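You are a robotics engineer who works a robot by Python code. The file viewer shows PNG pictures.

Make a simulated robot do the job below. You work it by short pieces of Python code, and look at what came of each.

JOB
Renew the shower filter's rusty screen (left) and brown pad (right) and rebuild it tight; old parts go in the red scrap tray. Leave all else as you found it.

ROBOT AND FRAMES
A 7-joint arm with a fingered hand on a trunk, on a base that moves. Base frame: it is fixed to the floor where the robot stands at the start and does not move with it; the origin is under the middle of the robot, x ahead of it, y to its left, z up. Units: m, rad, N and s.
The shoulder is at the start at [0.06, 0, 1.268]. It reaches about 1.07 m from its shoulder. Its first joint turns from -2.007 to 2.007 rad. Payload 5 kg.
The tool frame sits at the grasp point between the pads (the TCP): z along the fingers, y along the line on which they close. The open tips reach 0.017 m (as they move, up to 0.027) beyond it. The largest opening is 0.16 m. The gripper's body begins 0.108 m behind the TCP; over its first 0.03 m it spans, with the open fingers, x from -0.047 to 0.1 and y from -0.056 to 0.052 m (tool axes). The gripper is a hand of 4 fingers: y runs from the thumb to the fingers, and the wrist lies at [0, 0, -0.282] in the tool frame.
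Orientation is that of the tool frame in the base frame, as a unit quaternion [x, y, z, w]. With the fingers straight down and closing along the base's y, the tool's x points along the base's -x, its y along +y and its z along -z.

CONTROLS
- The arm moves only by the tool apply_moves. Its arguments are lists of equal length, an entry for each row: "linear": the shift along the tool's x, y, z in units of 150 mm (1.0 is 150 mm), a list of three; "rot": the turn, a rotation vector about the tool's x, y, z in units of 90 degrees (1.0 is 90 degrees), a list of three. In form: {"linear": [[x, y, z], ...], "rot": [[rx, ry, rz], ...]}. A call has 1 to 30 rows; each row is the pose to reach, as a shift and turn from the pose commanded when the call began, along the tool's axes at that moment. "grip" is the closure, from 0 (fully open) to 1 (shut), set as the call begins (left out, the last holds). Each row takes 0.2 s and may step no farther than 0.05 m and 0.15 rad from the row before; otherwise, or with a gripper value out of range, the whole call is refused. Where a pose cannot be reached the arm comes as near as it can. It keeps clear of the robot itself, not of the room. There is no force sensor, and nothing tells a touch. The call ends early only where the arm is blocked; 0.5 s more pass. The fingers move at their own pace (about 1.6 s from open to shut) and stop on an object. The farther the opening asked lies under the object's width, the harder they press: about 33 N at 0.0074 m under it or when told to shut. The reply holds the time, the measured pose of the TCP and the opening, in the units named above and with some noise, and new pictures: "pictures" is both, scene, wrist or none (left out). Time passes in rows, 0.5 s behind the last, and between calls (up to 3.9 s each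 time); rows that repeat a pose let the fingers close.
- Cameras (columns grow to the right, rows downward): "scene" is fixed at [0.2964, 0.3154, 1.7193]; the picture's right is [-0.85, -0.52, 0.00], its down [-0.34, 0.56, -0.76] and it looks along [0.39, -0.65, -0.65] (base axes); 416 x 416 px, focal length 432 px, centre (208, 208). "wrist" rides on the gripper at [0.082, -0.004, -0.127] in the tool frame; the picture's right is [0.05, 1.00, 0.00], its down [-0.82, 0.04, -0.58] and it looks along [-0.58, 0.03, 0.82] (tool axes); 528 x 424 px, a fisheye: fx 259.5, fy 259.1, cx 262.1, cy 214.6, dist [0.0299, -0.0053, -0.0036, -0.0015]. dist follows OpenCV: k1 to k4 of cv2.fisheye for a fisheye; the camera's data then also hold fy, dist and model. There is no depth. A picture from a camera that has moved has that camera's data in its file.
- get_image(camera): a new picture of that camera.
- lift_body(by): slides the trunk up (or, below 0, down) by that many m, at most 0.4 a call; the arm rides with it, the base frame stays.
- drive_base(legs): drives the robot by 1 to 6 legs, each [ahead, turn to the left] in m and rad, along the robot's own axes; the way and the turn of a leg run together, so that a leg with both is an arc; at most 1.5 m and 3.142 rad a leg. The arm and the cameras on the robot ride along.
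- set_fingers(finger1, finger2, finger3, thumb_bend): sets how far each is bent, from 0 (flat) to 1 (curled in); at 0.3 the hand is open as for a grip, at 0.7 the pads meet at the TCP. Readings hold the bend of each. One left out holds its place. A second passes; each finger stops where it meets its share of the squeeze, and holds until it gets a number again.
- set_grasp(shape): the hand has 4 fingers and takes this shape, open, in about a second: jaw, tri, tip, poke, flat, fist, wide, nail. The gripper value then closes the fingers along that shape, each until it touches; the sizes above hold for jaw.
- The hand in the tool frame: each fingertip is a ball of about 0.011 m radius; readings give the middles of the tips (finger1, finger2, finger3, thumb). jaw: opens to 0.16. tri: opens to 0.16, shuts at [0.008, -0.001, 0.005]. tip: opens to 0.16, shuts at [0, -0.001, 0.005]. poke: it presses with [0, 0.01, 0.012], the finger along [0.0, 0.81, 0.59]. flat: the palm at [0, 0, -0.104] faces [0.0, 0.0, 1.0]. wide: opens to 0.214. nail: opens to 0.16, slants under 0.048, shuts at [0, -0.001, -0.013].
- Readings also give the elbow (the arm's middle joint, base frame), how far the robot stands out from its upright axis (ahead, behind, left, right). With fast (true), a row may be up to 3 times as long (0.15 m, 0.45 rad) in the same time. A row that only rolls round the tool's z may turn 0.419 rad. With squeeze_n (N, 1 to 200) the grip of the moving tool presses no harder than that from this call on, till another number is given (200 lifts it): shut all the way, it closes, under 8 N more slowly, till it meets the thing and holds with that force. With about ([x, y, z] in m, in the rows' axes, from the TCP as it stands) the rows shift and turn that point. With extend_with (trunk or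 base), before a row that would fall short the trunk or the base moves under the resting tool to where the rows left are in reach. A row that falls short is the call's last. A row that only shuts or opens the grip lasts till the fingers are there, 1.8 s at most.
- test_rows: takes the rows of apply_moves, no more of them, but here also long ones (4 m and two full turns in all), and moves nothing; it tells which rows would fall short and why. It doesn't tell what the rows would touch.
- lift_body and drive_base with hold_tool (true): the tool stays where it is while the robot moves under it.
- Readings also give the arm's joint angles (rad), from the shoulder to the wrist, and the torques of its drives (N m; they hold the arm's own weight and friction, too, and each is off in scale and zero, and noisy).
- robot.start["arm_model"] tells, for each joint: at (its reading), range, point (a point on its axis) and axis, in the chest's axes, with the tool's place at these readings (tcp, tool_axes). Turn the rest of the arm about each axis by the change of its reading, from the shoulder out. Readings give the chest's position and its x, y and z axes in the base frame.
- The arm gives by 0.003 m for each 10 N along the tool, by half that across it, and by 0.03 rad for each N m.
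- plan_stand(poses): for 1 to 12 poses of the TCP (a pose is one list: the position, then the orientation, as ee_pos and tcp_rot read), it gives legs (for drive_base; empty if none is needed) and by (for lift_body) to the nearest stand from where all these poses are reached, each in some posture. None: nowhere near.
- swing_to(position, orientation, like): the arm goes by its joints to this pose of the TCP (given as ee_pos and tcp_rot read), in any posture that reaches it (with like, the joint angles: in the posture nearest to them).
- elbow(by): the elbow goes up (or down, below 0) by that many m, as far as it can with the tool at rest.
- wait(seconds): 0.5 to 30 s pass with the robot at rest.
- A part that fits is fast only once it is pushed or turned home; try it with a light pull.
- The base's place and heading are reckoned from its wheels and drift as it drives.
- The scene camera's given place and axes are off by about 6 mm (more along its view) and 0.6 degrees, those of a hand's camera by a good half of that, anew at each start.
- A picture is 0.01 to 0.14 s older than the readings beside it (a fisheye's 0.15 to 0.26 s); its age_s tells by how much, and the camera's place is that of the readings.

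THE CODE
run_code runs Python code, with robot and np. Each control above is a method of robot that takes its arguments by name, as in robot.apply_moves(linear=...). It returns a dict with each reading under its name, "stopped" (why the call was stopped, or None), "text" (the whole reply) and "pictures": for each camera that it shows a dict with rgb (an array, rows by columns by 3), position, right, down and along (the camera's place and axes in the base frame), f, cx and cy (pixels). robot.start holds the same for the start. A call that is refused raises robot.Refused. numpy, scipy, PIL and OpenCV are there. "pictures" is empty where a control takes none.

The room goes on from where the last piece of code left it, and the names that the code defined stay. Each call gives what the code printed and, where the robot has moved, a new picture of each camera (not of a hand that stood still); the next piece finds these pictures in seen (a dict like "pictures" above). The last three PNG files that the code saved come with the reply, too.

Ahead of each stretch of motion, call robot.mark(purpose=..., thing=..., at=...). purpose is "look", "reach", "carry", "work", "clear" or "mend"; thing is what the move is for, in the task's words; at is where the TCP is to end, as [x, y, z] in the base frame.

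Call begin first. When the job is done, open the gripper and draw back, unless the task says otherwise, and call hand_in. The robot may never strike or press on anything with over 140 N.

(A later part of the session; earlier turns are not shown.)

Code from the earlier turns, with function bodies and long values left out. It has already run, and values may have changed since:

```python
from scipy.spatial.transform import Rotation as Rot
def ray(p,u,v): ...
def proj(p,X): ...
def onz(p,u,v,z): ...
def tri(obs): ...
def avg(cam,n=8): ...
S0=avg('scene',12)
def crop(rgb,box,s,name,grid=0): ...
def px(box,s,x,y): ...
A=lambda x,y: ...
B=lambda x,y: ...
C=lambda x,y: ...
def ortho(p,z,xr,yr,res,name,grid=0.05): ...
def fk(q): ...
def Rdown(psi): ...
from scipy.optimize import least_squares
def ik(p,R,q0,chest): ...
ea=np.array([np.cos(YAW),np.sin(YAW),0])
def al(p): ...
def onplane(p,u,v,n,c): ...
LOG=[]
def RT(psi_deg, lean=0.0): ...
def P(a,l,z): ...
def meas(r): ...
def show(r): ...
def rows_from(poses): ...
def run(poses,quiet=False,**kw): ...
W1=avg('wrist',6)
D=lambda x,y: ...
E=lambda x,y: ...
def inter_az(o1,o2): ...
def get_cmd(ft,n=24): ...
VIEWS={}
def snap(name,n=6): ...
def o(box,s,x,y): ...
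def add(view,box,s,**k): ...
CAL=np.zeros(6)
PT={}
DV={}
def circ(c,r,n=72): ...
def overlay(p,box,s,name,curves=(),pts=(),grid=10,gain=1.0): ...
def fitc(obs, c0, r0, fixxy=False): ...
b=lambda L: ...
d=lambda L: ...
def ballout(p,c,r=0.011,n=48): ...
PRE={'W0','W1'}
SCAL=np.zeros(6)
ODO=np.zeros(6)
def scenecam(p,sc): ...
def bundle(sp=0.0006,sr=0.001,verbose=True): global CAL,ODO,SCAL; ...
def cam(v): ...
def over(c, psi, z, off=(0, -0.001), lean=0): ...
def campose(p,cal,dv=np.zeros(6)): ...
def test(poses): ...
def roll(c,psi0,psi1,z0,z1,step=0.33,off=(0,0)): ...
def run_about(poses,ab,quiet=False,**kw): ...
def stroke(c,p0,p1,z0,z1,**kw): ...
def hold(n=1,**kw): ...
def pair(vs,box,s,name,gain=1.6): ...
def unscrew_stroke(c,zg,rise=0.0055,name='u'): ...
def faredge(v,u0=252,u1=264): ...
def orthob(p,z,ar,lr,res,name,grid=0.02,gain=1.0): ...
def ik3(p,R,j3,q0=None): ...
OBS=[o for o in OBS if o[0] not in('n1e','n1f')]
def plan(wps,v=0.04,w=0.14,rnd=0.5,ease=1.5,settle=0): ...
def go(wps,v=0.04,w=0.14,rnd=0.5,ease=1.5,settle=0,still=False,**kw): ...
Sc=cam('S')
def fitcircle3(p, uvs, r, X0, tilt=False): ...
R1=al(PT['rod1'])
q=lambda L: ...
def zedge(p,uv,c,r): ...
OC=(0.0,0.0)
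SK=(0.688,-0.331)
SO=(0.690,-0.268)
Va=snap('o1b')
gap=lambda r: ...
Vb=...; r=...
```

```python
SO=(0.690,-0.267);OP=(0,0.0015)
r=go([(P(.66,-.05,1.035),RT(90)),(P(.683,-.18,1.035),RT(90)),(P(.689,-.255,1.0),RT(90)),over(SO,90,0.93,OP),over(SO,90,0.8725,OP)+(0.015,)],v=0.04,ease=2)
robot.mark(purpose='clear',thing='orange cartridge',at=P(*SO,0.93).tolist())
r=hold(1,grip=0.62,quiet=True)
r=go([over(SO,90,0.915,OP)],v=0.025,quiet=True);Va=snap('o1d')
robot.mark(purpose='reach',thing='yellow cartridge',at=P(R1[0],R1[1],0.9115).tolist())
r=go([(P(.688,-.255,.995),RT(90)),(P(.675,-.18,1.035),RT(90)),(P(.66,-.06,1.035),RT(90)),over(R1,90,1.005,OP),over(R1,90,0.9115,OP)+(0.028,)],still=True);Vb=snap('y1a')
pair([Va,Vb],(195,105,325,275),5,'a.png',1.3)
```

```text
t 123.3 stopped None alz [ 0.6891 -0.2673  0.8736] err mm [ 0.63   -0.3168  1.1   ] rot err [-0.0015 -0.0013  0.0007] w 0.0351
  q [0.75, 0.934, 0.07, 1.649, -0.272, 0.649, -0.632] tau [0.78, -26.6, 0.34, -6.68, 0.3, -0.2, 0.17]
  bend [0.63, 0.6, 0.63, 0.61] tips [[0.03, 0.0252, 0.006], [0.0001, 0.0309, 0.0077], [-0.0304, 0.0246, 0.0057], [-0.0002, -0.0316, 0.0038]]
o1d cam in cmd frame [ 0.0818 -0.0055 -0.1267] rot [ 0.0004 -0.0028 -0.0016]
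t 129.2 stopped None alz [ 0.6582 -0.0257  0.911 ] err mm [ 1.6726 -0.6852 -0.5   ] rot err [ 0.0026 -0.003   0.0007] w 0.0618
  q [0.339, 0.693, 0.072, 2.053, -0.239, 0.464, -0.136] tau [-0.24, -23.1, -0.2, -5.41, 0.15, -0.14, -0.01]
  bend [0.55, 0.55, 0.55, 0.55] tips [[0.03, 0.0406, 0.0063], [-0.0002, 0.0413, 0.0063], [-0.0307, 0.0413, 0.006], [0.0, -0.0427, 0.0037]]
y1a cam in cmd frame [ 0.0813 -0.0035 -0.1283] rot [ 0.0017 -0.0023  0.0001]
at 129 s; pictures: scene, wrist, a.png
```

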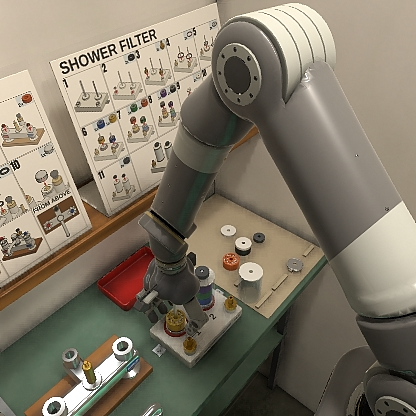

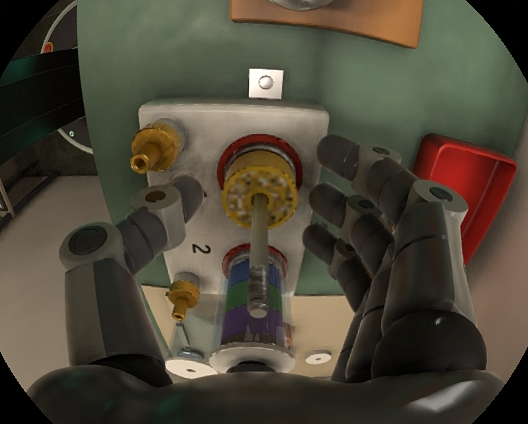

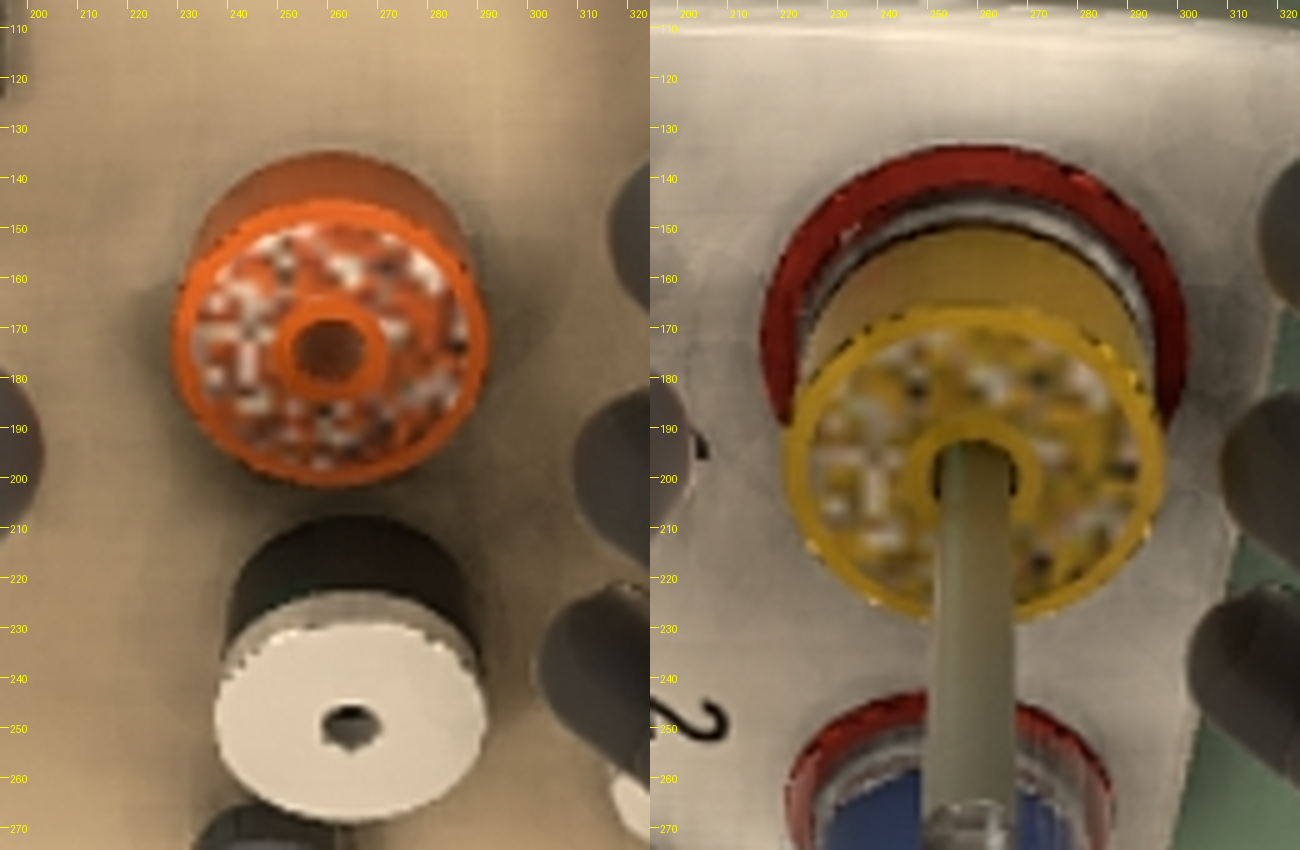

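```python
from scipy.ndimage import map_coordinates
def edgefit(p,c,r,n=(0,0,1.),angs=None,search=3.0,fix=None,tilt=False,fitr=False,feat=None,sign=0,it=3):
    # fits a circle to image edges near its predicted outline. fix: 'z' keeps the height
    img=np.asarray(p['rgb'],float);img=img if feat is None else feat(img)[...,None]
    c=np.array(c,float);tl=np.zeros(2);z0=c[2]
    angs=np.radians(np.arange(0,360,6.)) if angs is None else np.radians(np.array(angs,float))
    ux=p['tR'][:,0].copy() if 'tR' in p else ea.copy();ux[2]=0;ux/=np.linalg.norm(ux);uy=np.cross(ux,[0,0,1.])  # angle 0 = toward camera side, 90 = finger side
    def pts(c,r,tl,a): return c+r*Rot.from_rotvec(tl[0]*ux+tl[1]*uy).apply(np.outer(np.cos(a),ux)+np.outer(np.sin(a),uy))
    for k in range(it):
        uv=proj(p,pts(c,r,tl,angs));t=proj(p,pts(c,r,tl,angs+.01))-uv;nn=np.stack([t[:,1],-t[:,0]],1);nn/=np.linalg.norm(nn,axis=1)[:,None]
        nn*=np.sign(np.sum(nn*(uv-proj(p,c)),1))[:,None]
        s=np.arange(-search,search+.01,.1) if k==0 else np.arange(-1.6,1.61,.1)
        def samp(ds):
            Q=uv[:,None]+nn[:,None]*(s+ds)[None,:,None]
            return np.stack([map_coordinates(img[...,ch],[Q[...,1],Q[...,0]],order=3,mode='nearest') for ch in range(img.shape[2])],-1)
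        g=samp(.6)-samp(-.6);g=np.linalg.norm(g,axis=-1) if sign==0 else sign*g.mean(-1)
        i=g.argmax(1);w=g.max(1);E=uv+nn*s[i][:,None];w=np.clip(w/np.median(w),0,1.2)*((i>0)&(i<len(s)-1))
        def f(x):
            cc=x[:3].copy()
            if fix=='z': cc[2]=z0
            return np.r_[w*np.sum((proj(p,pts(cc,x[5] if fitr else r,x[3:5] if tilt else np.zeros(2),angs))-E)*nn,1),(x[2]-z0)*1e-2,x[3:5]*1e-2,(x[5]-r)*1e-2]
        so=least_squares(f,np.r_[c,tl,r],x_scale=[.001]*3+[.02]*2+[.001],loss='soft_l1',f_scale=.3);c=so.x[:3].copy()
        if fix=='z': c[2]=z0
        if tilt: tl=so.x[3:5]
        if fitr: r=so.x[5]
    return dict(c=c,r=r,tilt=tl,rms=float(np.sqrt(np.mean(so.fun[:-4]**2))),E=E[w>0],curve=pts(c,r,tl,np.linspace(0,2*np.pi,60)),tool=(p['tR'].T@(c-p['tp']) if 'tR' in p else None))
def pf(n,f): print(n,'alz',al(f['c']),'tool',f['tool'],'r',round(f['r'],4),'tilt',f['tilt'],'rms',round(f['rms'],2))
def guess(v,u,vv,z): return onz(cam(v),u,vv,z)
red=lambda im:im[...,0]-im[...,2]
f=edgefit(cam('o1d'),guess('o1d',260.5,174.3,0.8775),.022,fix='z',fitr=True);pf('orange on mat',f);ORANGE=al(f['c'])
f=edgefit(cam('o1a'),guess('o1a',256.5,201.5,0.938),.022,fix='z',fitr=True);pf('orange on rod',f)
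f=edgefit(cam('y1a'),guess('y1a',259.2,199,0.916),.022,fix='z',fitr=True);pf('yellow on rod',f)
f=edgefit(cam('o1c'),guess('o1c',259.5,204,1.0255),.022,tilt=True);pf('orange in hand',f)
f=edgefit(cam('o1c'),guess('o1c',259.5,204,1.0255),.022);pf('orange in hand',f)
overlay(cam('o1c'),(210,140,310,245),8,'b.png',[f['curve'],circ(f['c']-[0,0,.022],.022)],[f['c']],gain=1.4)
r=hold(1,grip=0.79);print(gap(r))
if gap(r)<0.0425:
    robot.mark(purpose='carry',thing='yellow cartridge',at=P(*ORANGE[:2],0.895).tolist())
    r=go([over(R1,90,1.02,OP)],v=0.02,still=True);Vb=snap('y1c')
    f=edgefit(cam('y1c'),guess('y1c',259.5,203,1.025),.022);pf('yellow in hand',f)
    overlay(cam('y1c'),(210,100,310,245),7,'a.png',[f['curve'],circ(f['c']-[0,0,.022],.022)],[f['c']],gain=1.4)
```

```text
orange on mat alz [ 0.6905 -0.2709  0.8775] tool [-0.0038  0.0022  0.0375] r 0.0223 tilt [0. 0.] rms 0.42
orange on rod alz [ 0.6579 -0.0249  0.938 ] tool [ 0.0002 -0.0001 -0.0055] r 0.0216 tilt [0. 0.] rms 0.32
yellow on rod alz [ 0.6581 -0.0241  0.916 ] tool [ 0.0011  0.0016 -0.0043] r 0.0212 tilt [0. 0.] rms 0.64
orange in hand alz [ 0.6597 -0.0283  1.0233] tool [-0.0032  0.0018 -0.0031] r 0.022 tilt [0.0238 0.0129] rms 0.43
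orange in hand alz [ 0.6597 -0.0286  1.0228] tool [-0.0036  0.0018 -0.0026] r 0.022 tilt [0. 0.] rms 0.45
t 130.5 stopped None alz [ 0.6536 -0.0275  0.9106] err mm [-2.9001 -2.513  -0.9   ] rot err [0.     0.     0.0035] w 0.034
  q [0.34, 0.689, 0.072, 2.063, -0.237, 0.457, -0.133] tau [0.31, -23.36, 0.16, -8.9, 0.14, -1.0, 0.0]
  bend [0.69, 0.58, 0.69, 0.62] tips [[0.0299, 0.0167, 0.0033], [0.0, 0.0356, 0.007], [-0.0299, 0.0148, 0.0025], [0.0003, -0.0255, 0.0025]]
0.0391
t 132.6 stopped None alz [ 0.6564 -0.0261  1.0196] err mm [-0.0904 -1.0619 -0.4   ] rot err [-0.0015 -0.0013 -0.0021] w 0.0341
  q [0.391, 0.454, 0.133, 2.072, -0.29, 0.723, -0.222] tau [0.48, -19.76, -0.01, -8.71, 0.11, 0.02, 0.0]
  bend [0.63, 0.59, 0.63, 0.61] tips [[0.0298, 0.0238, 0.005], [0.0005, 0.0321, 0.0073], [-0.0301, 0.024, 0.0046], [0.0004, -0.0306, 0.0045]]
y1c cam in cmd frame [ 0.0828 -0.0055 -0.1278] rot [ 0.0027 -0.0012 -0.0018]
yellow in hand alz [ 0.6585 -0.0267  1.0223] tool [-0.0018  0.0022 -0.0022] r 0.022 tilt [0. 0.] rms 0.57
at 133 s; pictures: scene, wrist, b.png, a.png
```

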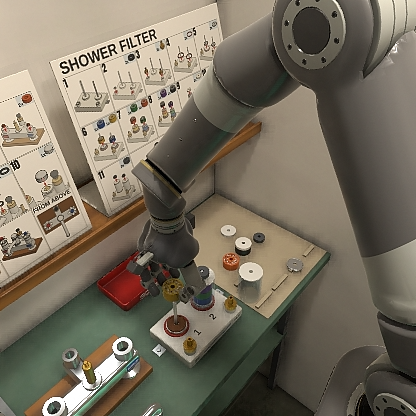

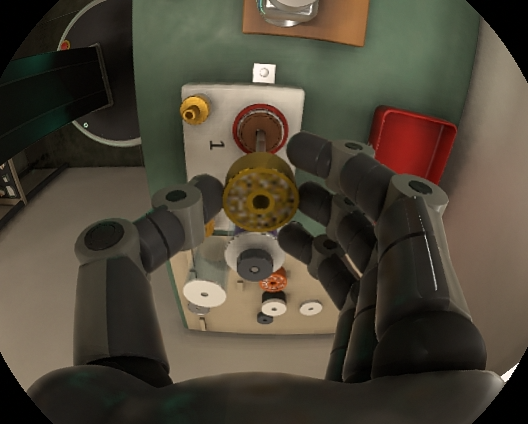

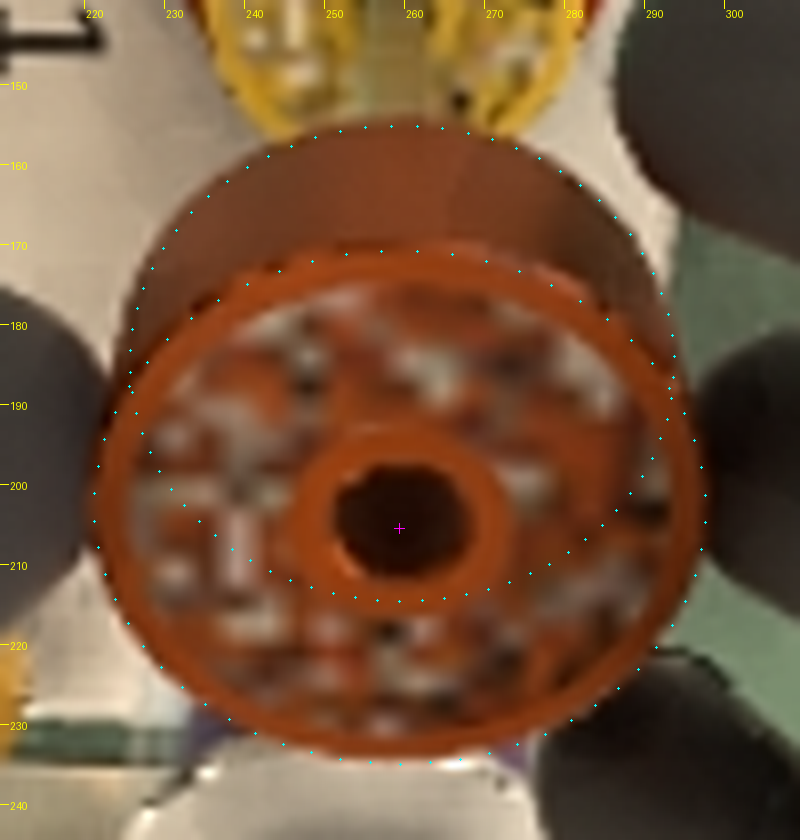

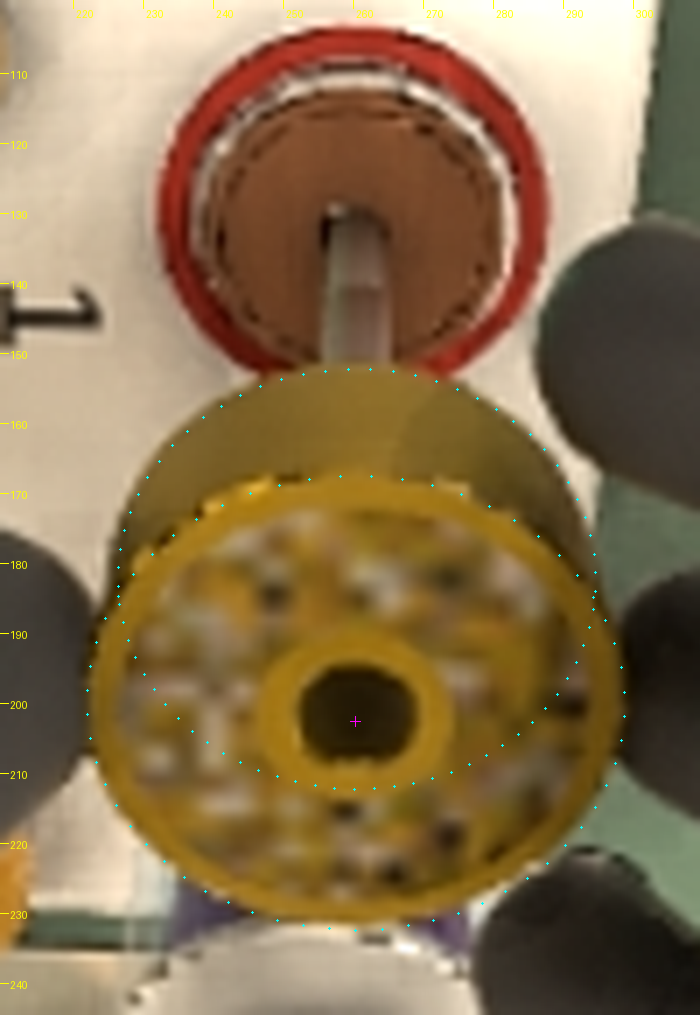

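```python
OY=(-0.001,0.002);SY=(0.6905,-0.270)
r=go([(P(.66,-.05,1.035),RT(90)),(P(.683,-.18,1.035),RT(90)),(P(.689,-.255,1.0),RT(90)),over(SY,90,0.94,OY),over(SY,90,0.8945,OY)+(0.015,)],v=0.04,ease=2)
robot.mark(purpose='clear',thing='yellow cartridge',at=P(*SY,0.94).tolist())
r=hold(1,grip=0.62,quiet=True)
r=go([over(SY,90,0.935,OY)],v=0.025,quiet=True);Va=snap('y1d')
robot.mark(purpose='reach',thing='rusty screen',at=P(R1[0],R1[1],0.90).tolist())
r=go([(P(.688,-.255,.995),RT(90)),(P(.675,-.18,1.035),RT(90)),(P(.66,-.06,1.035),RT(90)),over(R1,90,1.005,OP),over(R1,90,0.915,OP)+(0.028,)],still=True);Vb=snap('s1a')
crop(Va['rgb']*1.3,(195,105,325,275),5,'a.png',10)
crop(Vb['rgb']*1.6,(195,115,325,235),8,'b.png',10)
S=avg('scene',6);crop(S['rgb'],(140,270,240,370),9,'c.png',10)
```

```text
t 135.7 stopped None alz [ 0.6903 -0.2683  0.8959] err mm [1.8033 0.652  1.4   ] rot err [-0.003  -0.0026 -0.0021] w 0.035
  q [0.75, 0.887, 0.065, 1.663, -0.267, 0.686, -0.658] tau [0.67, -25.92, -0.56, -6.35, 0.09, -0.08, 0.04]
  bend [0.64, 0.59, 0.63, 0.61] tips [[0.0298, 0.0238, 0.005], [0.0005, 0.0321, 0.0073], [-0.0296, 0.0249, 0.0055], [-0.0001, -0.0302, 0.0041]]
y1d cam in cmd frame [ 0.0819 -0.0059 -0.1283] rot [ 0.0005 -0.0012 -0.001 ]
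t 141.6 stopped None alz [ 0.6571 -0.0255  0.9149] err mm [ 0.6228 -0.4444 -0.1   ] rot err [-0.0015 -0.0013 -0.0021] w 0.0599
  q [0.351, 0.686, 0.086, 2.059, -0.26, 0.466, -0.119] tau [0.04, -22.63, -0.02, -6.22, 0.1, -0.02, 0.05]
  bend [0.55, 0.54, 0.55, 0.55] tips [[0.0299, 0.0409, 0.0053], [0.0, 0.0425, 0.0067], [-0.0299, 0.0411, 0.0077], [0.0001, -0.0428, 0.0045]]
s1a cam in cmd frame [ 0.082  -0.0049 -0.1274] rot [ 0.0005 -0.0039 -0.0001]
at 142 s; pictures: scene, wrist, a.png, b.png, c.png
```

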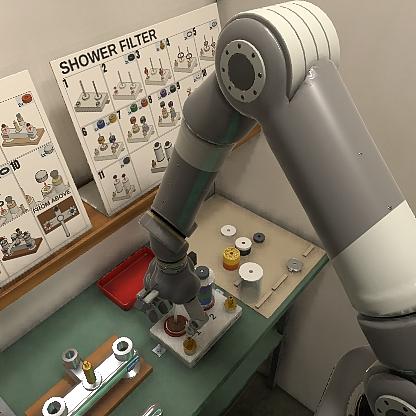

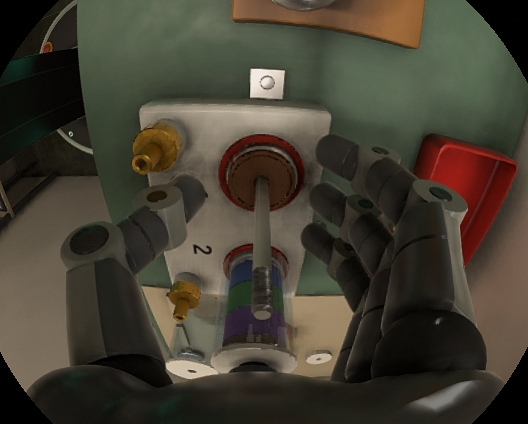

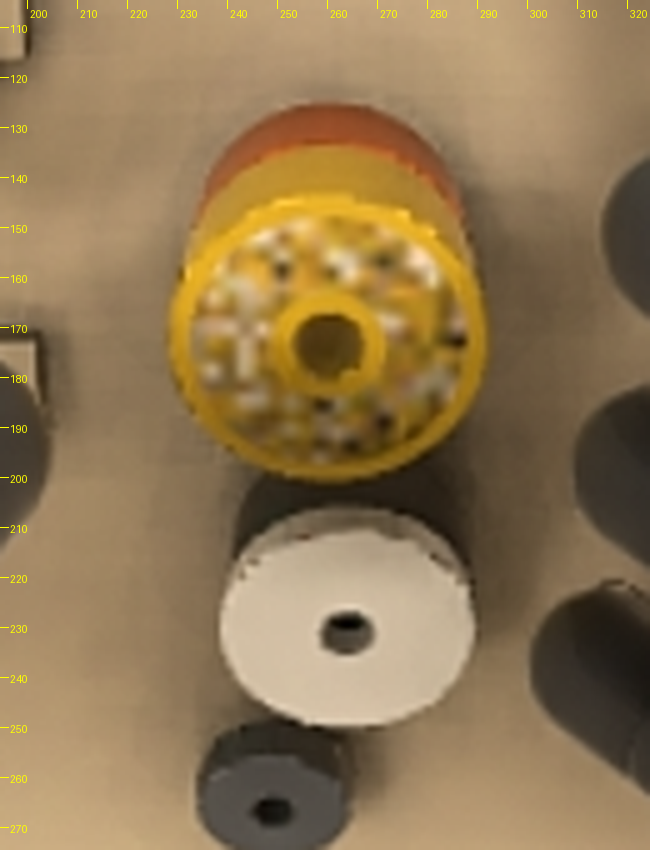

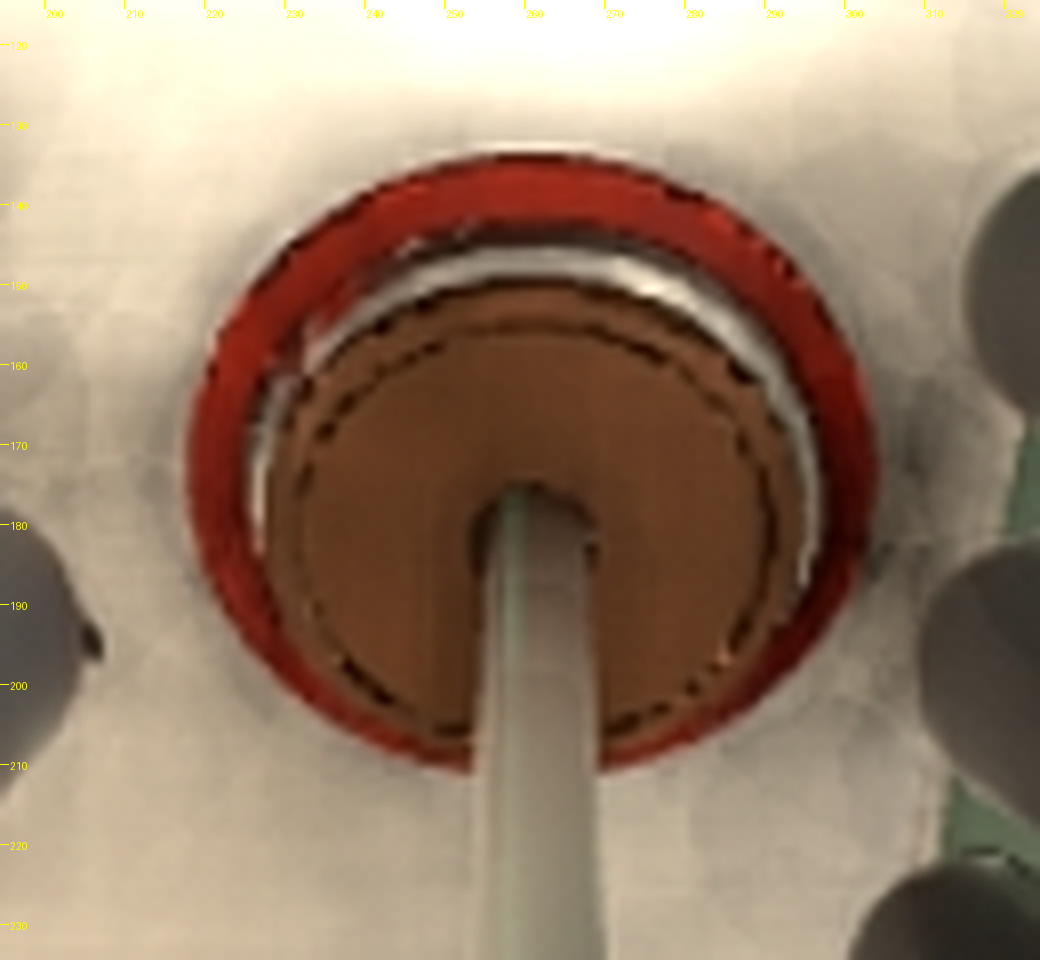

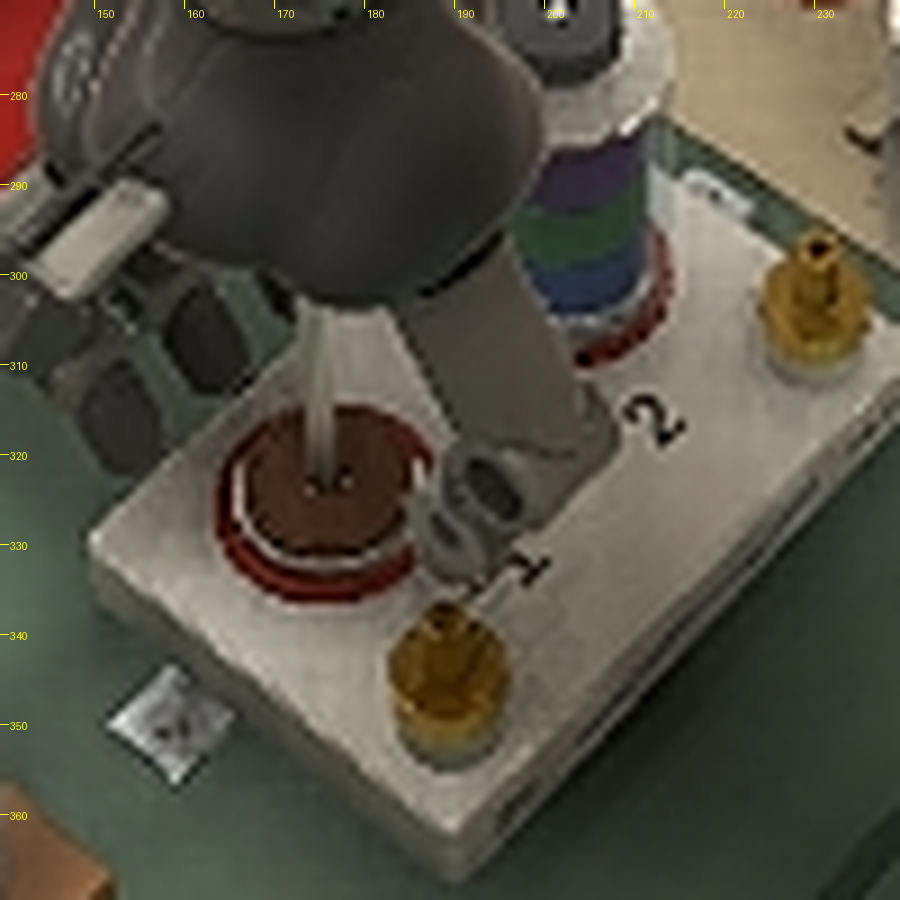

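```python
p=cam('s1a');q=lambda L:[px((195,115),8,*x) for x in L]
c,rr,e=fitc([(p,q([(265,520),(807,520),(530,290),(345,345),(730,350),(345,690),(730,680),(440,745),(620,742)]))],PT['rod1']-[0,0,.096],.022,True);print('screen top',al(c),rr,e)
c,rr,e=fitc([(p,q([(252,490),(825,500),(530,247),(720,300),(340,330)]))],PT['rod1']-[0,0,.096],.022,True);print('boss',al(c),rr,e)
c,rr,e=fitc([(p,q([(186,470),(879,470),(530,153),(290,245),(785,255),(440,770),(630,770),(280,690),(790,690)]))],PT['rod1']-[0,0,.096],.029,True);print('oring',al(c),rr,e)
crop(Vb['rgb']*1.3,(240,270,285,330),12,'a.png',10)
f=edgefit(cam('y1d'),guess('y1d',260,173.5,0.8995),.022,fix='z',fitr=True);pf('yellow on stack',f);YELLOW=al(f['c'])
crop(W1['rgb']*1.5,(215,228,320,275),11,'b.png',10)
crop(VIEWS['b1d']['rgb']*1.2,(195,235,245,285),14,'c.png',10)
```

```text
screen top [ 0.658 -0.025  0.895] 0.021636844080057047 0.0006794532934438378
boss [ 0.658  -0.025   0.8926] 0.023319931690179124 0.001021240845149407
oring [ 0.658  -0.025   0.8879] 0.029228422377103283 0.00061070398815639
yellow on stack alz [ 0.6901 -0.2712  0.8995] tool [-0.0021  0.0018  0.0357] r 0.0222 tilt [0. 0.] rms 0.43
at 142 s; pictures: a.png, b.png, c.png
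```

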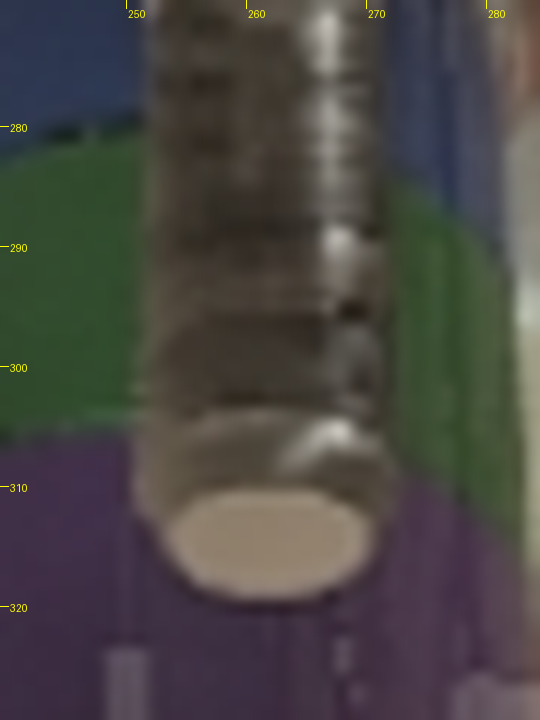

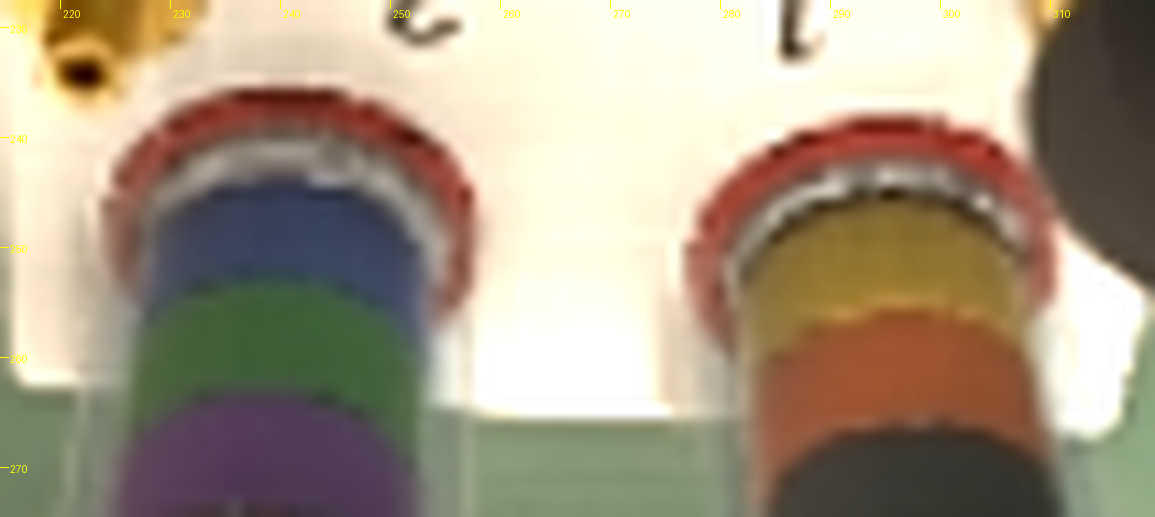

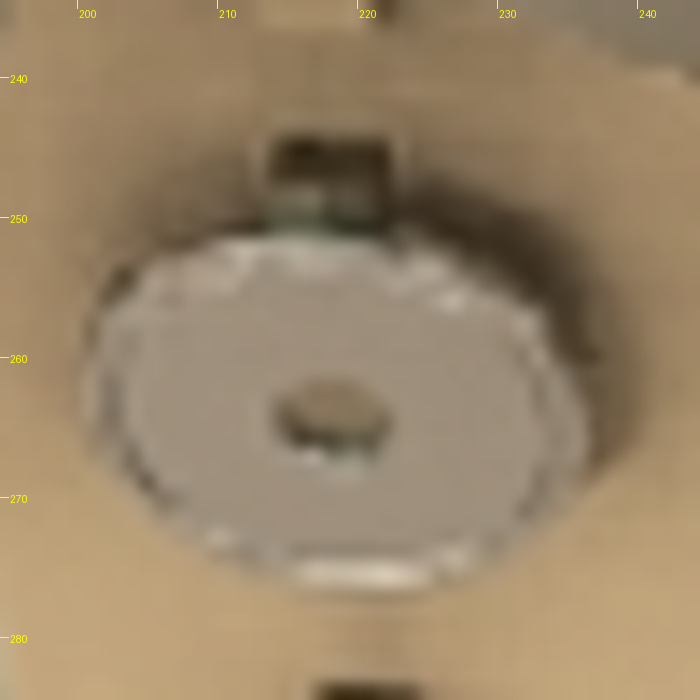

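```python
add('s1a',(240,270),12,rod1=(267,541))
ZP=0.0057
def pinch(c,psi,z,off=(0,0.0015),tx=-0.04,zt=ZP):
    R=RT(psi)@Rot.from_rotvec([tx,0,0]).as_matrix();return P(c[0],c[1],z)-R@np.array([off[0],off[1],zt]),R
r=go([pinch(R1,100,0.8955,(0,0.001))],v=0.006,w=0.06,grip=0.64,still=True);Va=snap('s1b')
robot.mark(purpose='work',thing='rusty screen: pinch and lift',at=P(R1[0],R1[1],1.02).tolist())
r=hold(2,grip=0.79);Vb=snap('s1c');print(gap(r))
r=go([pinch(R1,100,0.9075,(0,0.001))],v=0.003,still=True);Vc=snap('s1d');print(gap(r))
pair([Va,Vb,Vc],(205,130,315,240),4,'a.png',1.6)
```

```text
t 143.1 stopped None alz [ 0.6581 -0.025   0.9022] err mm [1.3718 0.2349 1.0445] rot err [ 0.0004  0.0025 -0.003 ] w 0.0588
  q [0.394, 0.709, 0.126, 2.08, -0.305, 0.379, -0.222] tau [0.54, -22.08, 0.73, -5.76, 0.12, -0.03, 0.01]
  bend [0.56, 0.56, 0.56, 0.55] tips [[0.0305, 0.0382, 0.0052], [0.0004, 0.0391, 0.0055], [-0.0298, 0.0392, 0.0061], [0.0, -0.0417, 0.0036]]
s1b cam in cmd frame [ 0.082  -0.0036 -0.1286] rot [ 0.0028  0.0039 -0.0031]
t 144.4 stopped None alz [ 0.6578 -0.0249  0.9041] err mm [1.06   0.2874 2.9445] rot err [-0.001   0.0011 -0.0031] w 0.0352
  q [0.396, 0.705, 0.127, 2.08, -0.305, 0.382, -0.223] tau [-0.36, -19.19, -0.61, -4.41, 0.07, 0.09, 0.05]
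  bend [0.63, 0.62, 0.63, 0.62] tips [[0.0304, 0.025, 0.0054], [-0.0005, 0.0287, 0.0065], [-0.0297, 0.0255, 0.006], [-0.0003, -0.0259, 0.002]]
s1c cam in cmd frame [ 0.0817 -0.0027 -0.1296] rot [ 0.0003  0.0026 -0.002 ]
0.0326
t 146.0 stopped None alz [ 0.6566 -0.0255  0.913 ] err mm [-0.1627 -0.3085 -0.1555] rot err [ 0.0004  0.0025 -0.003 ] w 0.0326
  q [0.403, 0.681, 0.134, 2.089, -0.305, 0.4, -0.232] tau [0.25, -21.45, 0.28, -6.13, 0.1, -0.07, 0.08]
  bend [0.62, 0.62, 0.62, 0.62] tips [[0.0301, 0.027, 0.0063], [0.0003, 0.0272, 0.0062], [-0.0303, 0.0265, 0.0057], [-0.0005, -0.0292, 0.004]]
s1d cam in cmd frame [ 0.0821 -0.005  -0.1277] rot [ 0.0024  0.0022 -0.0009]
0.0344
at 146 s; pictures: scene, wrist, a.png
```

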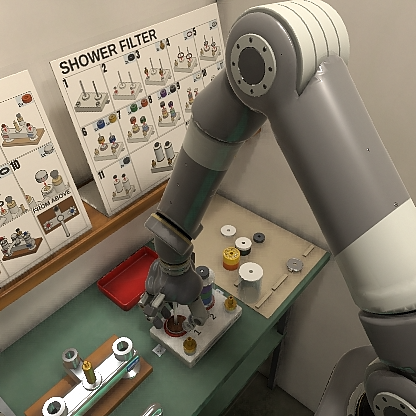

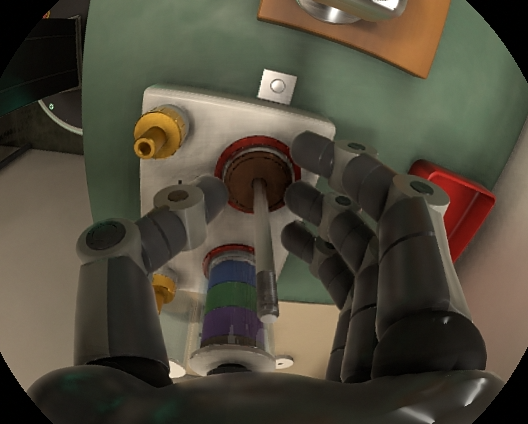

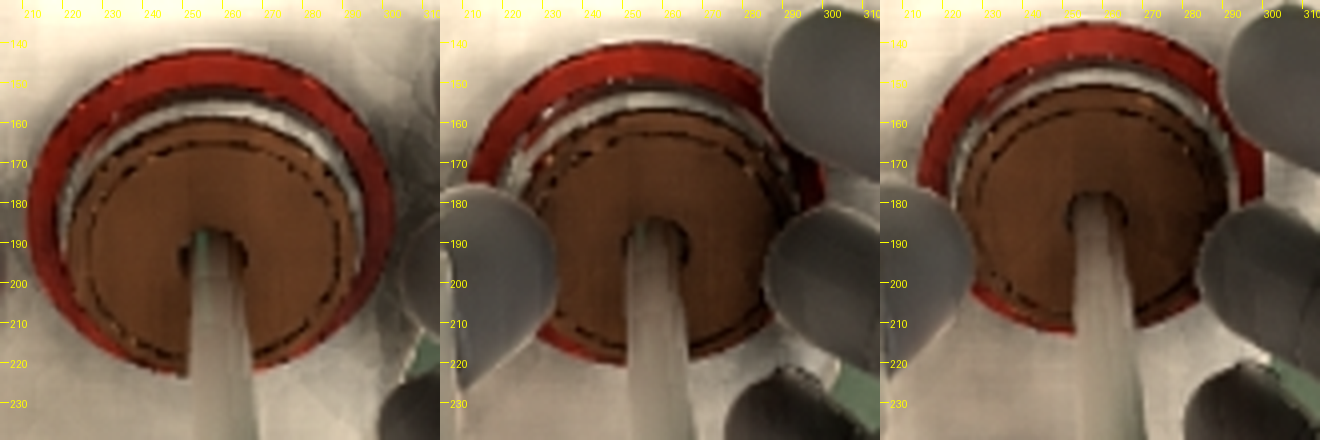

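```python
_bundle_src=None
def bundle(sp=0.0006,sr=0.001,verbose=True):
    global CAL,SCAL,ODO
    vs=sorted({o[0] for o in OBS}-{'S'});ns=sorted({o[1] for o in OBS if sum(x[1]==o[1] for x in OBS)>1})
    X0=[PT[n] if n in PT else tri([(cam(v),)+tuple(uv) for v,m,uv in OBS if m==n])[0] for n in ns]
    k=18+6*len(vs);ob=[o for o in OBS if o[1] in ns]
    def f(x):
        cal=x[:6];sc=x[6:12];od=x[12:18];dv=x[18:k].reshape(-1,6);X=x[k:].reshape(-1,3)
        cams={v:campose(VIEWS[v],cal,dv[i]+(od if v in PRE else 0)) for i,v in enumerate(vs)};cams['S']=scenecam(S0,sc)
        res=[(proj(cams[v],X[ns.index(n)])-uv)/0.35 for v,n,uv in ob]
        g=lambda n:X[ns.index(n)][2]
        return np.r_[np.concatenate(res),cal[:3]/0.003,cal[3:]/0.005,sc[:3]/0.007,sc[3:]/0.01,od/np.array([.004,.003,.0005,.001,.001,.005]),(dv[:,:3]/sp).ravel(),(dv[:,3:]/sr).ravel(),
          np.array([g('rod1')-g('rod2'),g('nip1')-g('nip2'),g('matFL')-g('matFR'),g('rA')-g('rB'),g('tab1')-g('tab2'),g('rod1')-0.9872])/0.0005]
    s=least_squares(f,np.r_[CAL,SCAL,ODO,np.ravel([DV.get(v,np.zeros(6)) for v in vs]),np.ravel(X0)],x_scale=0.001,loss='soft_l1',f_scale=2,max_nfev=25)
    CAL,SCAL,ODO=s.x[:6],s.x[6:12],s.x[12:18]
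    for i,v in enumerate(vs): DV[v]=s.x[18+6*i:24+6*i]
    for i,n in enumerate(ns):
        PT[n]=s.x[k+3*i:k+3*i+3]
        if verbose: print(n,al(PT[n]))
    m=len(ob)*2;e=np.linalg.norm(s.fun[:m].reshape(-1,2),axis=1)*.35
    print('cal',np.round(CAL*1000,1),'rms px',np.sqrt(np.mean(e**2)),[(o[0],o[1],round(float(x),1)) for o,x in zip(ob,e) if x>0.9])
bundle();R1=al(PT['rod1']);R2=al(PT['rod2']);print({v:np.round(al(DV[v][:3])*1000,1) for v in DV})
robot.mark(purpose='mend',thing='rusty screen',at=P(R1[0],R1[1],0.896).tolist())
r=run([pinch(R1,100,z,(0,0))for z in(0.9075,0.905,0.899,0.893,0.890,0.890)],grip=0.66);Va=snap('s1e')
crop(Va['rgb']*1.6,(195,130,325,240),7,'a.png',10)
```

```text
matFL [ 0.5198 -0.1912  0.8513]
matFR [ 0.5183 -0.4764  0.8512]
nip1 [0.5943 0.0001 0.9211]
nip2 [ 0.5934 -0.1403  0.9209]
pad [ 0.7727 -0.362   0.8611]
rA [ 0.6368 -0.2994  0.8593]
rB [ 0.6367 -0.2289  0.8592]
rod1 [ 0.6582 -0.0251  0.9873]
rod2 [ 0.6573 -0.1157  0.9871]
scr [ 0.5568 -0.3706  0.8622]
tab1 [0.6586 0.0339 0.8539]
tab2 [ 0.6575 -0.1743  0.8543]
cal [-4.2  2.7  3.2 -0.9 -0.5 -4.4] rms px 0.3672852918074033 [('S', 'scr', 1.1), ('W0', 'rod2', 1.3), ('W0', 'tab2', 1.2)]
{'W2': array([ 0.8,  0.6, -0.8]), 'n1a': array([-0.3,  1.5, -0.1]), 'n1b': array([-0.3,  0.1, -0.3]), 'W0': array([0.4, 0.4, 0.2]), 'W1': array([-0.5, -0.4,  0.1]), 'n1c': array([-0. , -0.2, -0.2]), 'n1e': array([-0. , -0.1,  0.4]), 'n1f': array([-0.1, -0.3, -0.6]), 'm1': array([-0.3, -0.3, -0.1]), 'b1a': array([ 0.8, -1.2,  0.3]), 'm3': array([-0.2, -0.5, -0.3]), 'b1b': array([ 0.5,  0.7, -0.6]), 'b1d': array([0.5, 0.3, 3.1]), 'k1a': array([-0.1, -2.8,  2.7]), 's1a': array([-1. ,  0.5, -1. ])}
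t 147.6 stopped None alz [ 0.6575 -0.025   0.899 ] err mm [-0.4379  0.1428  3.3046] rot err [ 0.0117 -0.003  -0.0032] w 0.0542
  q [0.384, 0.719, 0.117, 2.07, -0.307, 0.389, -0.218] tau [0.2, -18.48, 0.13, -4.17, 0.08, -0.49, 0.18]
  bend [0.56, 0.56, 0.57, 0.56] tips [[0.0295, 0.0385, 0.0062], [-0.0002, 0.0389, 0.0077], [-0.0298, 0.037, 0.0069], [-0.0009, -0.0389, 0.0042]]
s1e cam in cmd frame [ 0.0826 -0.0045 -0.1305] rot [ 0.0134 -0.0015 -0.0004]
at 148 s; pictures: scene, wrist, a.png
```

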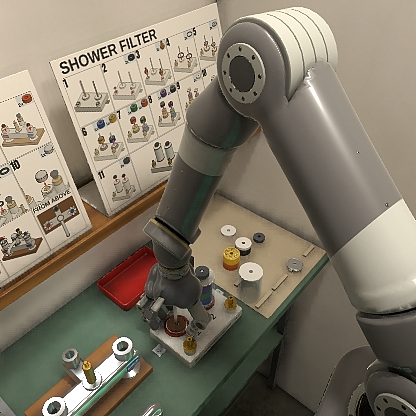

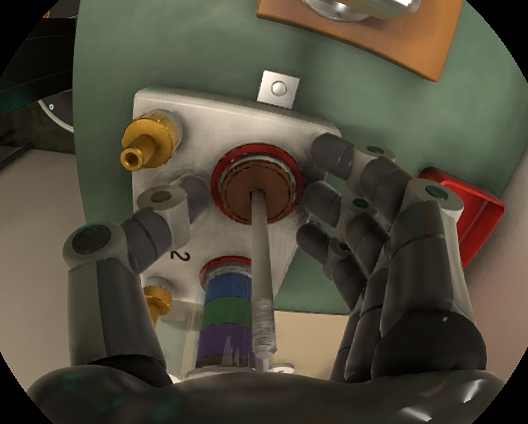

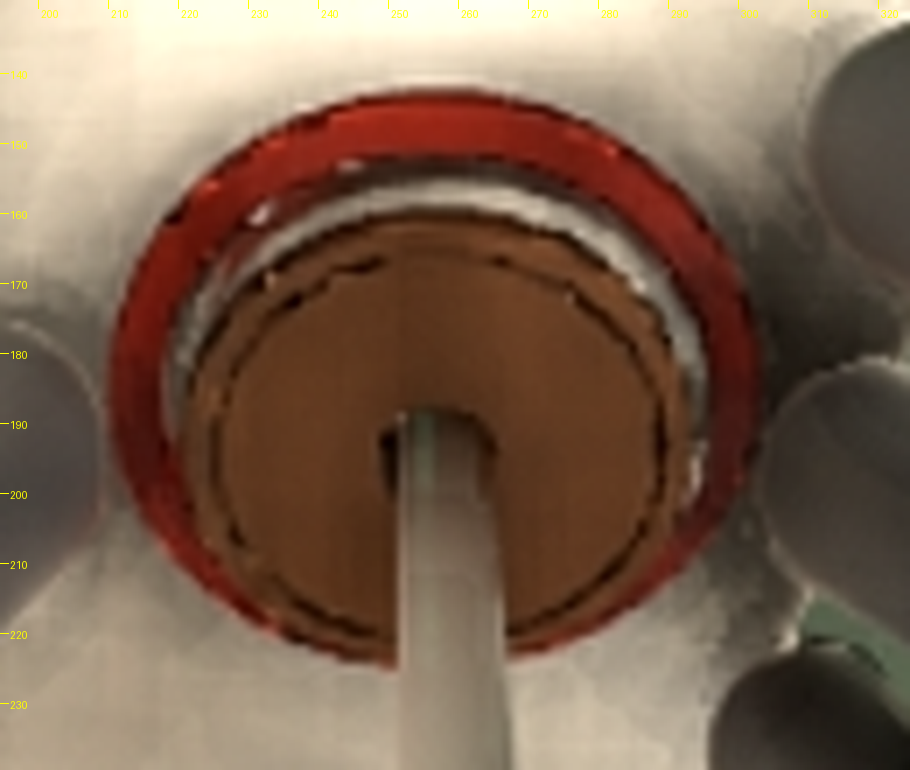

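```python
# foot of the digit 1 and tip of the digit 2 on the plate
X,e=tri([(cam('W2'),)+px((175,95),6.5,681,287),(cam('b1a'),)+px((180,80),5,143,322),(cam('k1a'),)+px((180,90),6,160,346),(cam('n1a'),)+px((150,60),4.5,340,246)]);print(al(X),e)
S=avg('scene',10);crop(S['rgb']*1.4,(140,290,220,360),13,'a.png',10)
p=cam('s1e');r=LOG[-1];pm,Rm=meas(r)
overlay(Sc if False else dict(cam('S'),rgb=S['rgb']),(140,290,220,360),13,'a.png',[ballout(cam('S'),pm+Rm@np.array(f)) for f in r['fingertips']],gain=1.5)
overlay(p,(110,110,250,250),7,'b.png',[ballout(p,p['tp']+p['tR']@np.array(f)) for f in r['fingertips']],gain=1.8)
```

```text
[ 0.6052 -0.0437  0.8792] [0.0002145863091281255, 0.00014082959227026547, 0.00020731207563973118, 0.00037014440336982293]
at 148 s; pictures: a.png, b.png
```

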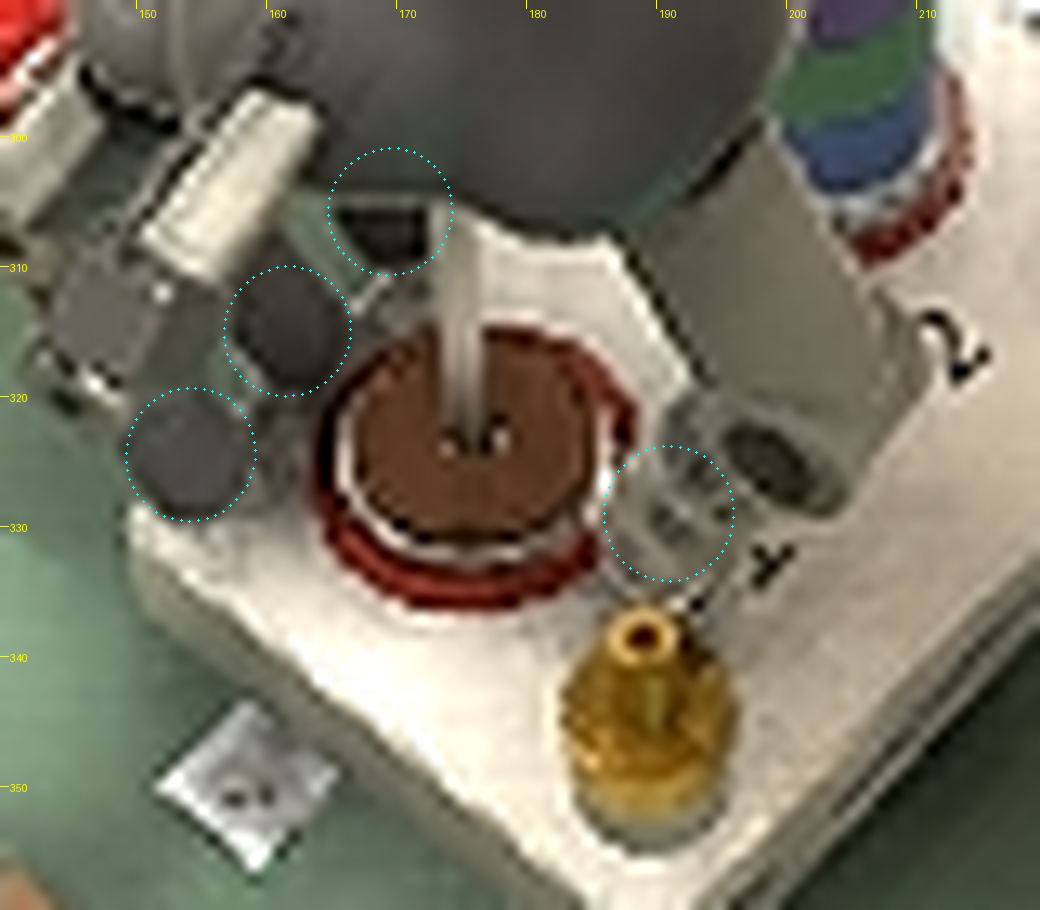

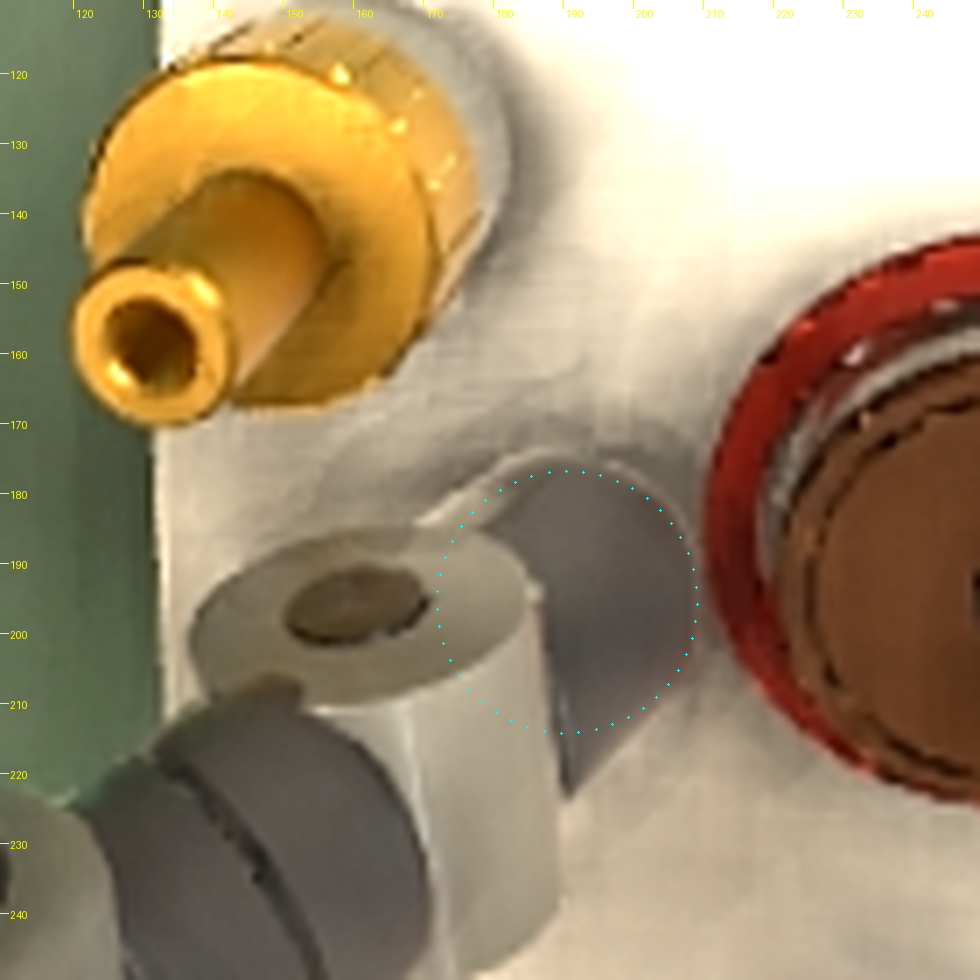

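```python
robot.mark(purpose='work',thing='rusty screen: pinch and lift',at=P(R1[0],R1[1],1.02).tolist())
r=run([pinch(R1,100,0.891,(0,0.0005),tx=-0.025)]*3,grip=0.77);Vb=snap('s1f');print(gap(r))
crop(Vb['rgb']*1.6,(195,130,325,240),7,'a.png',10)
```

```text
t 148.6 stopped None alz [ 0.6591 -0.0252  0.8991] err mm [1.5139 0.0511 2.4143] rot err [ 0.001  -0.0016 -0.0031] w 0.0387
  q [0.379, 0.719, 0.115, 2.065, -0.311, 0.4, -0.218] tau [0.74, -19.97, -0.09, -4.11, 0.26, -0.05, 0.13]
  bend [0.62, 0.6, 0.62, 0.6] tips [[0.0296, 0.0268, 0.0057], [0.0003, 0.0313, 0.0059], [-0.0306, 0.0262, 0.0055], [-0.0001, -0.0318, 0.0033]]
s1f cam in cmd frame [ 0.0824 -0.0041 -0.1288] rot [ 0.004  -0.0034  0.0004]
0.041100000000000005
at 149 s; pictures: scene, wrist, a.png
```

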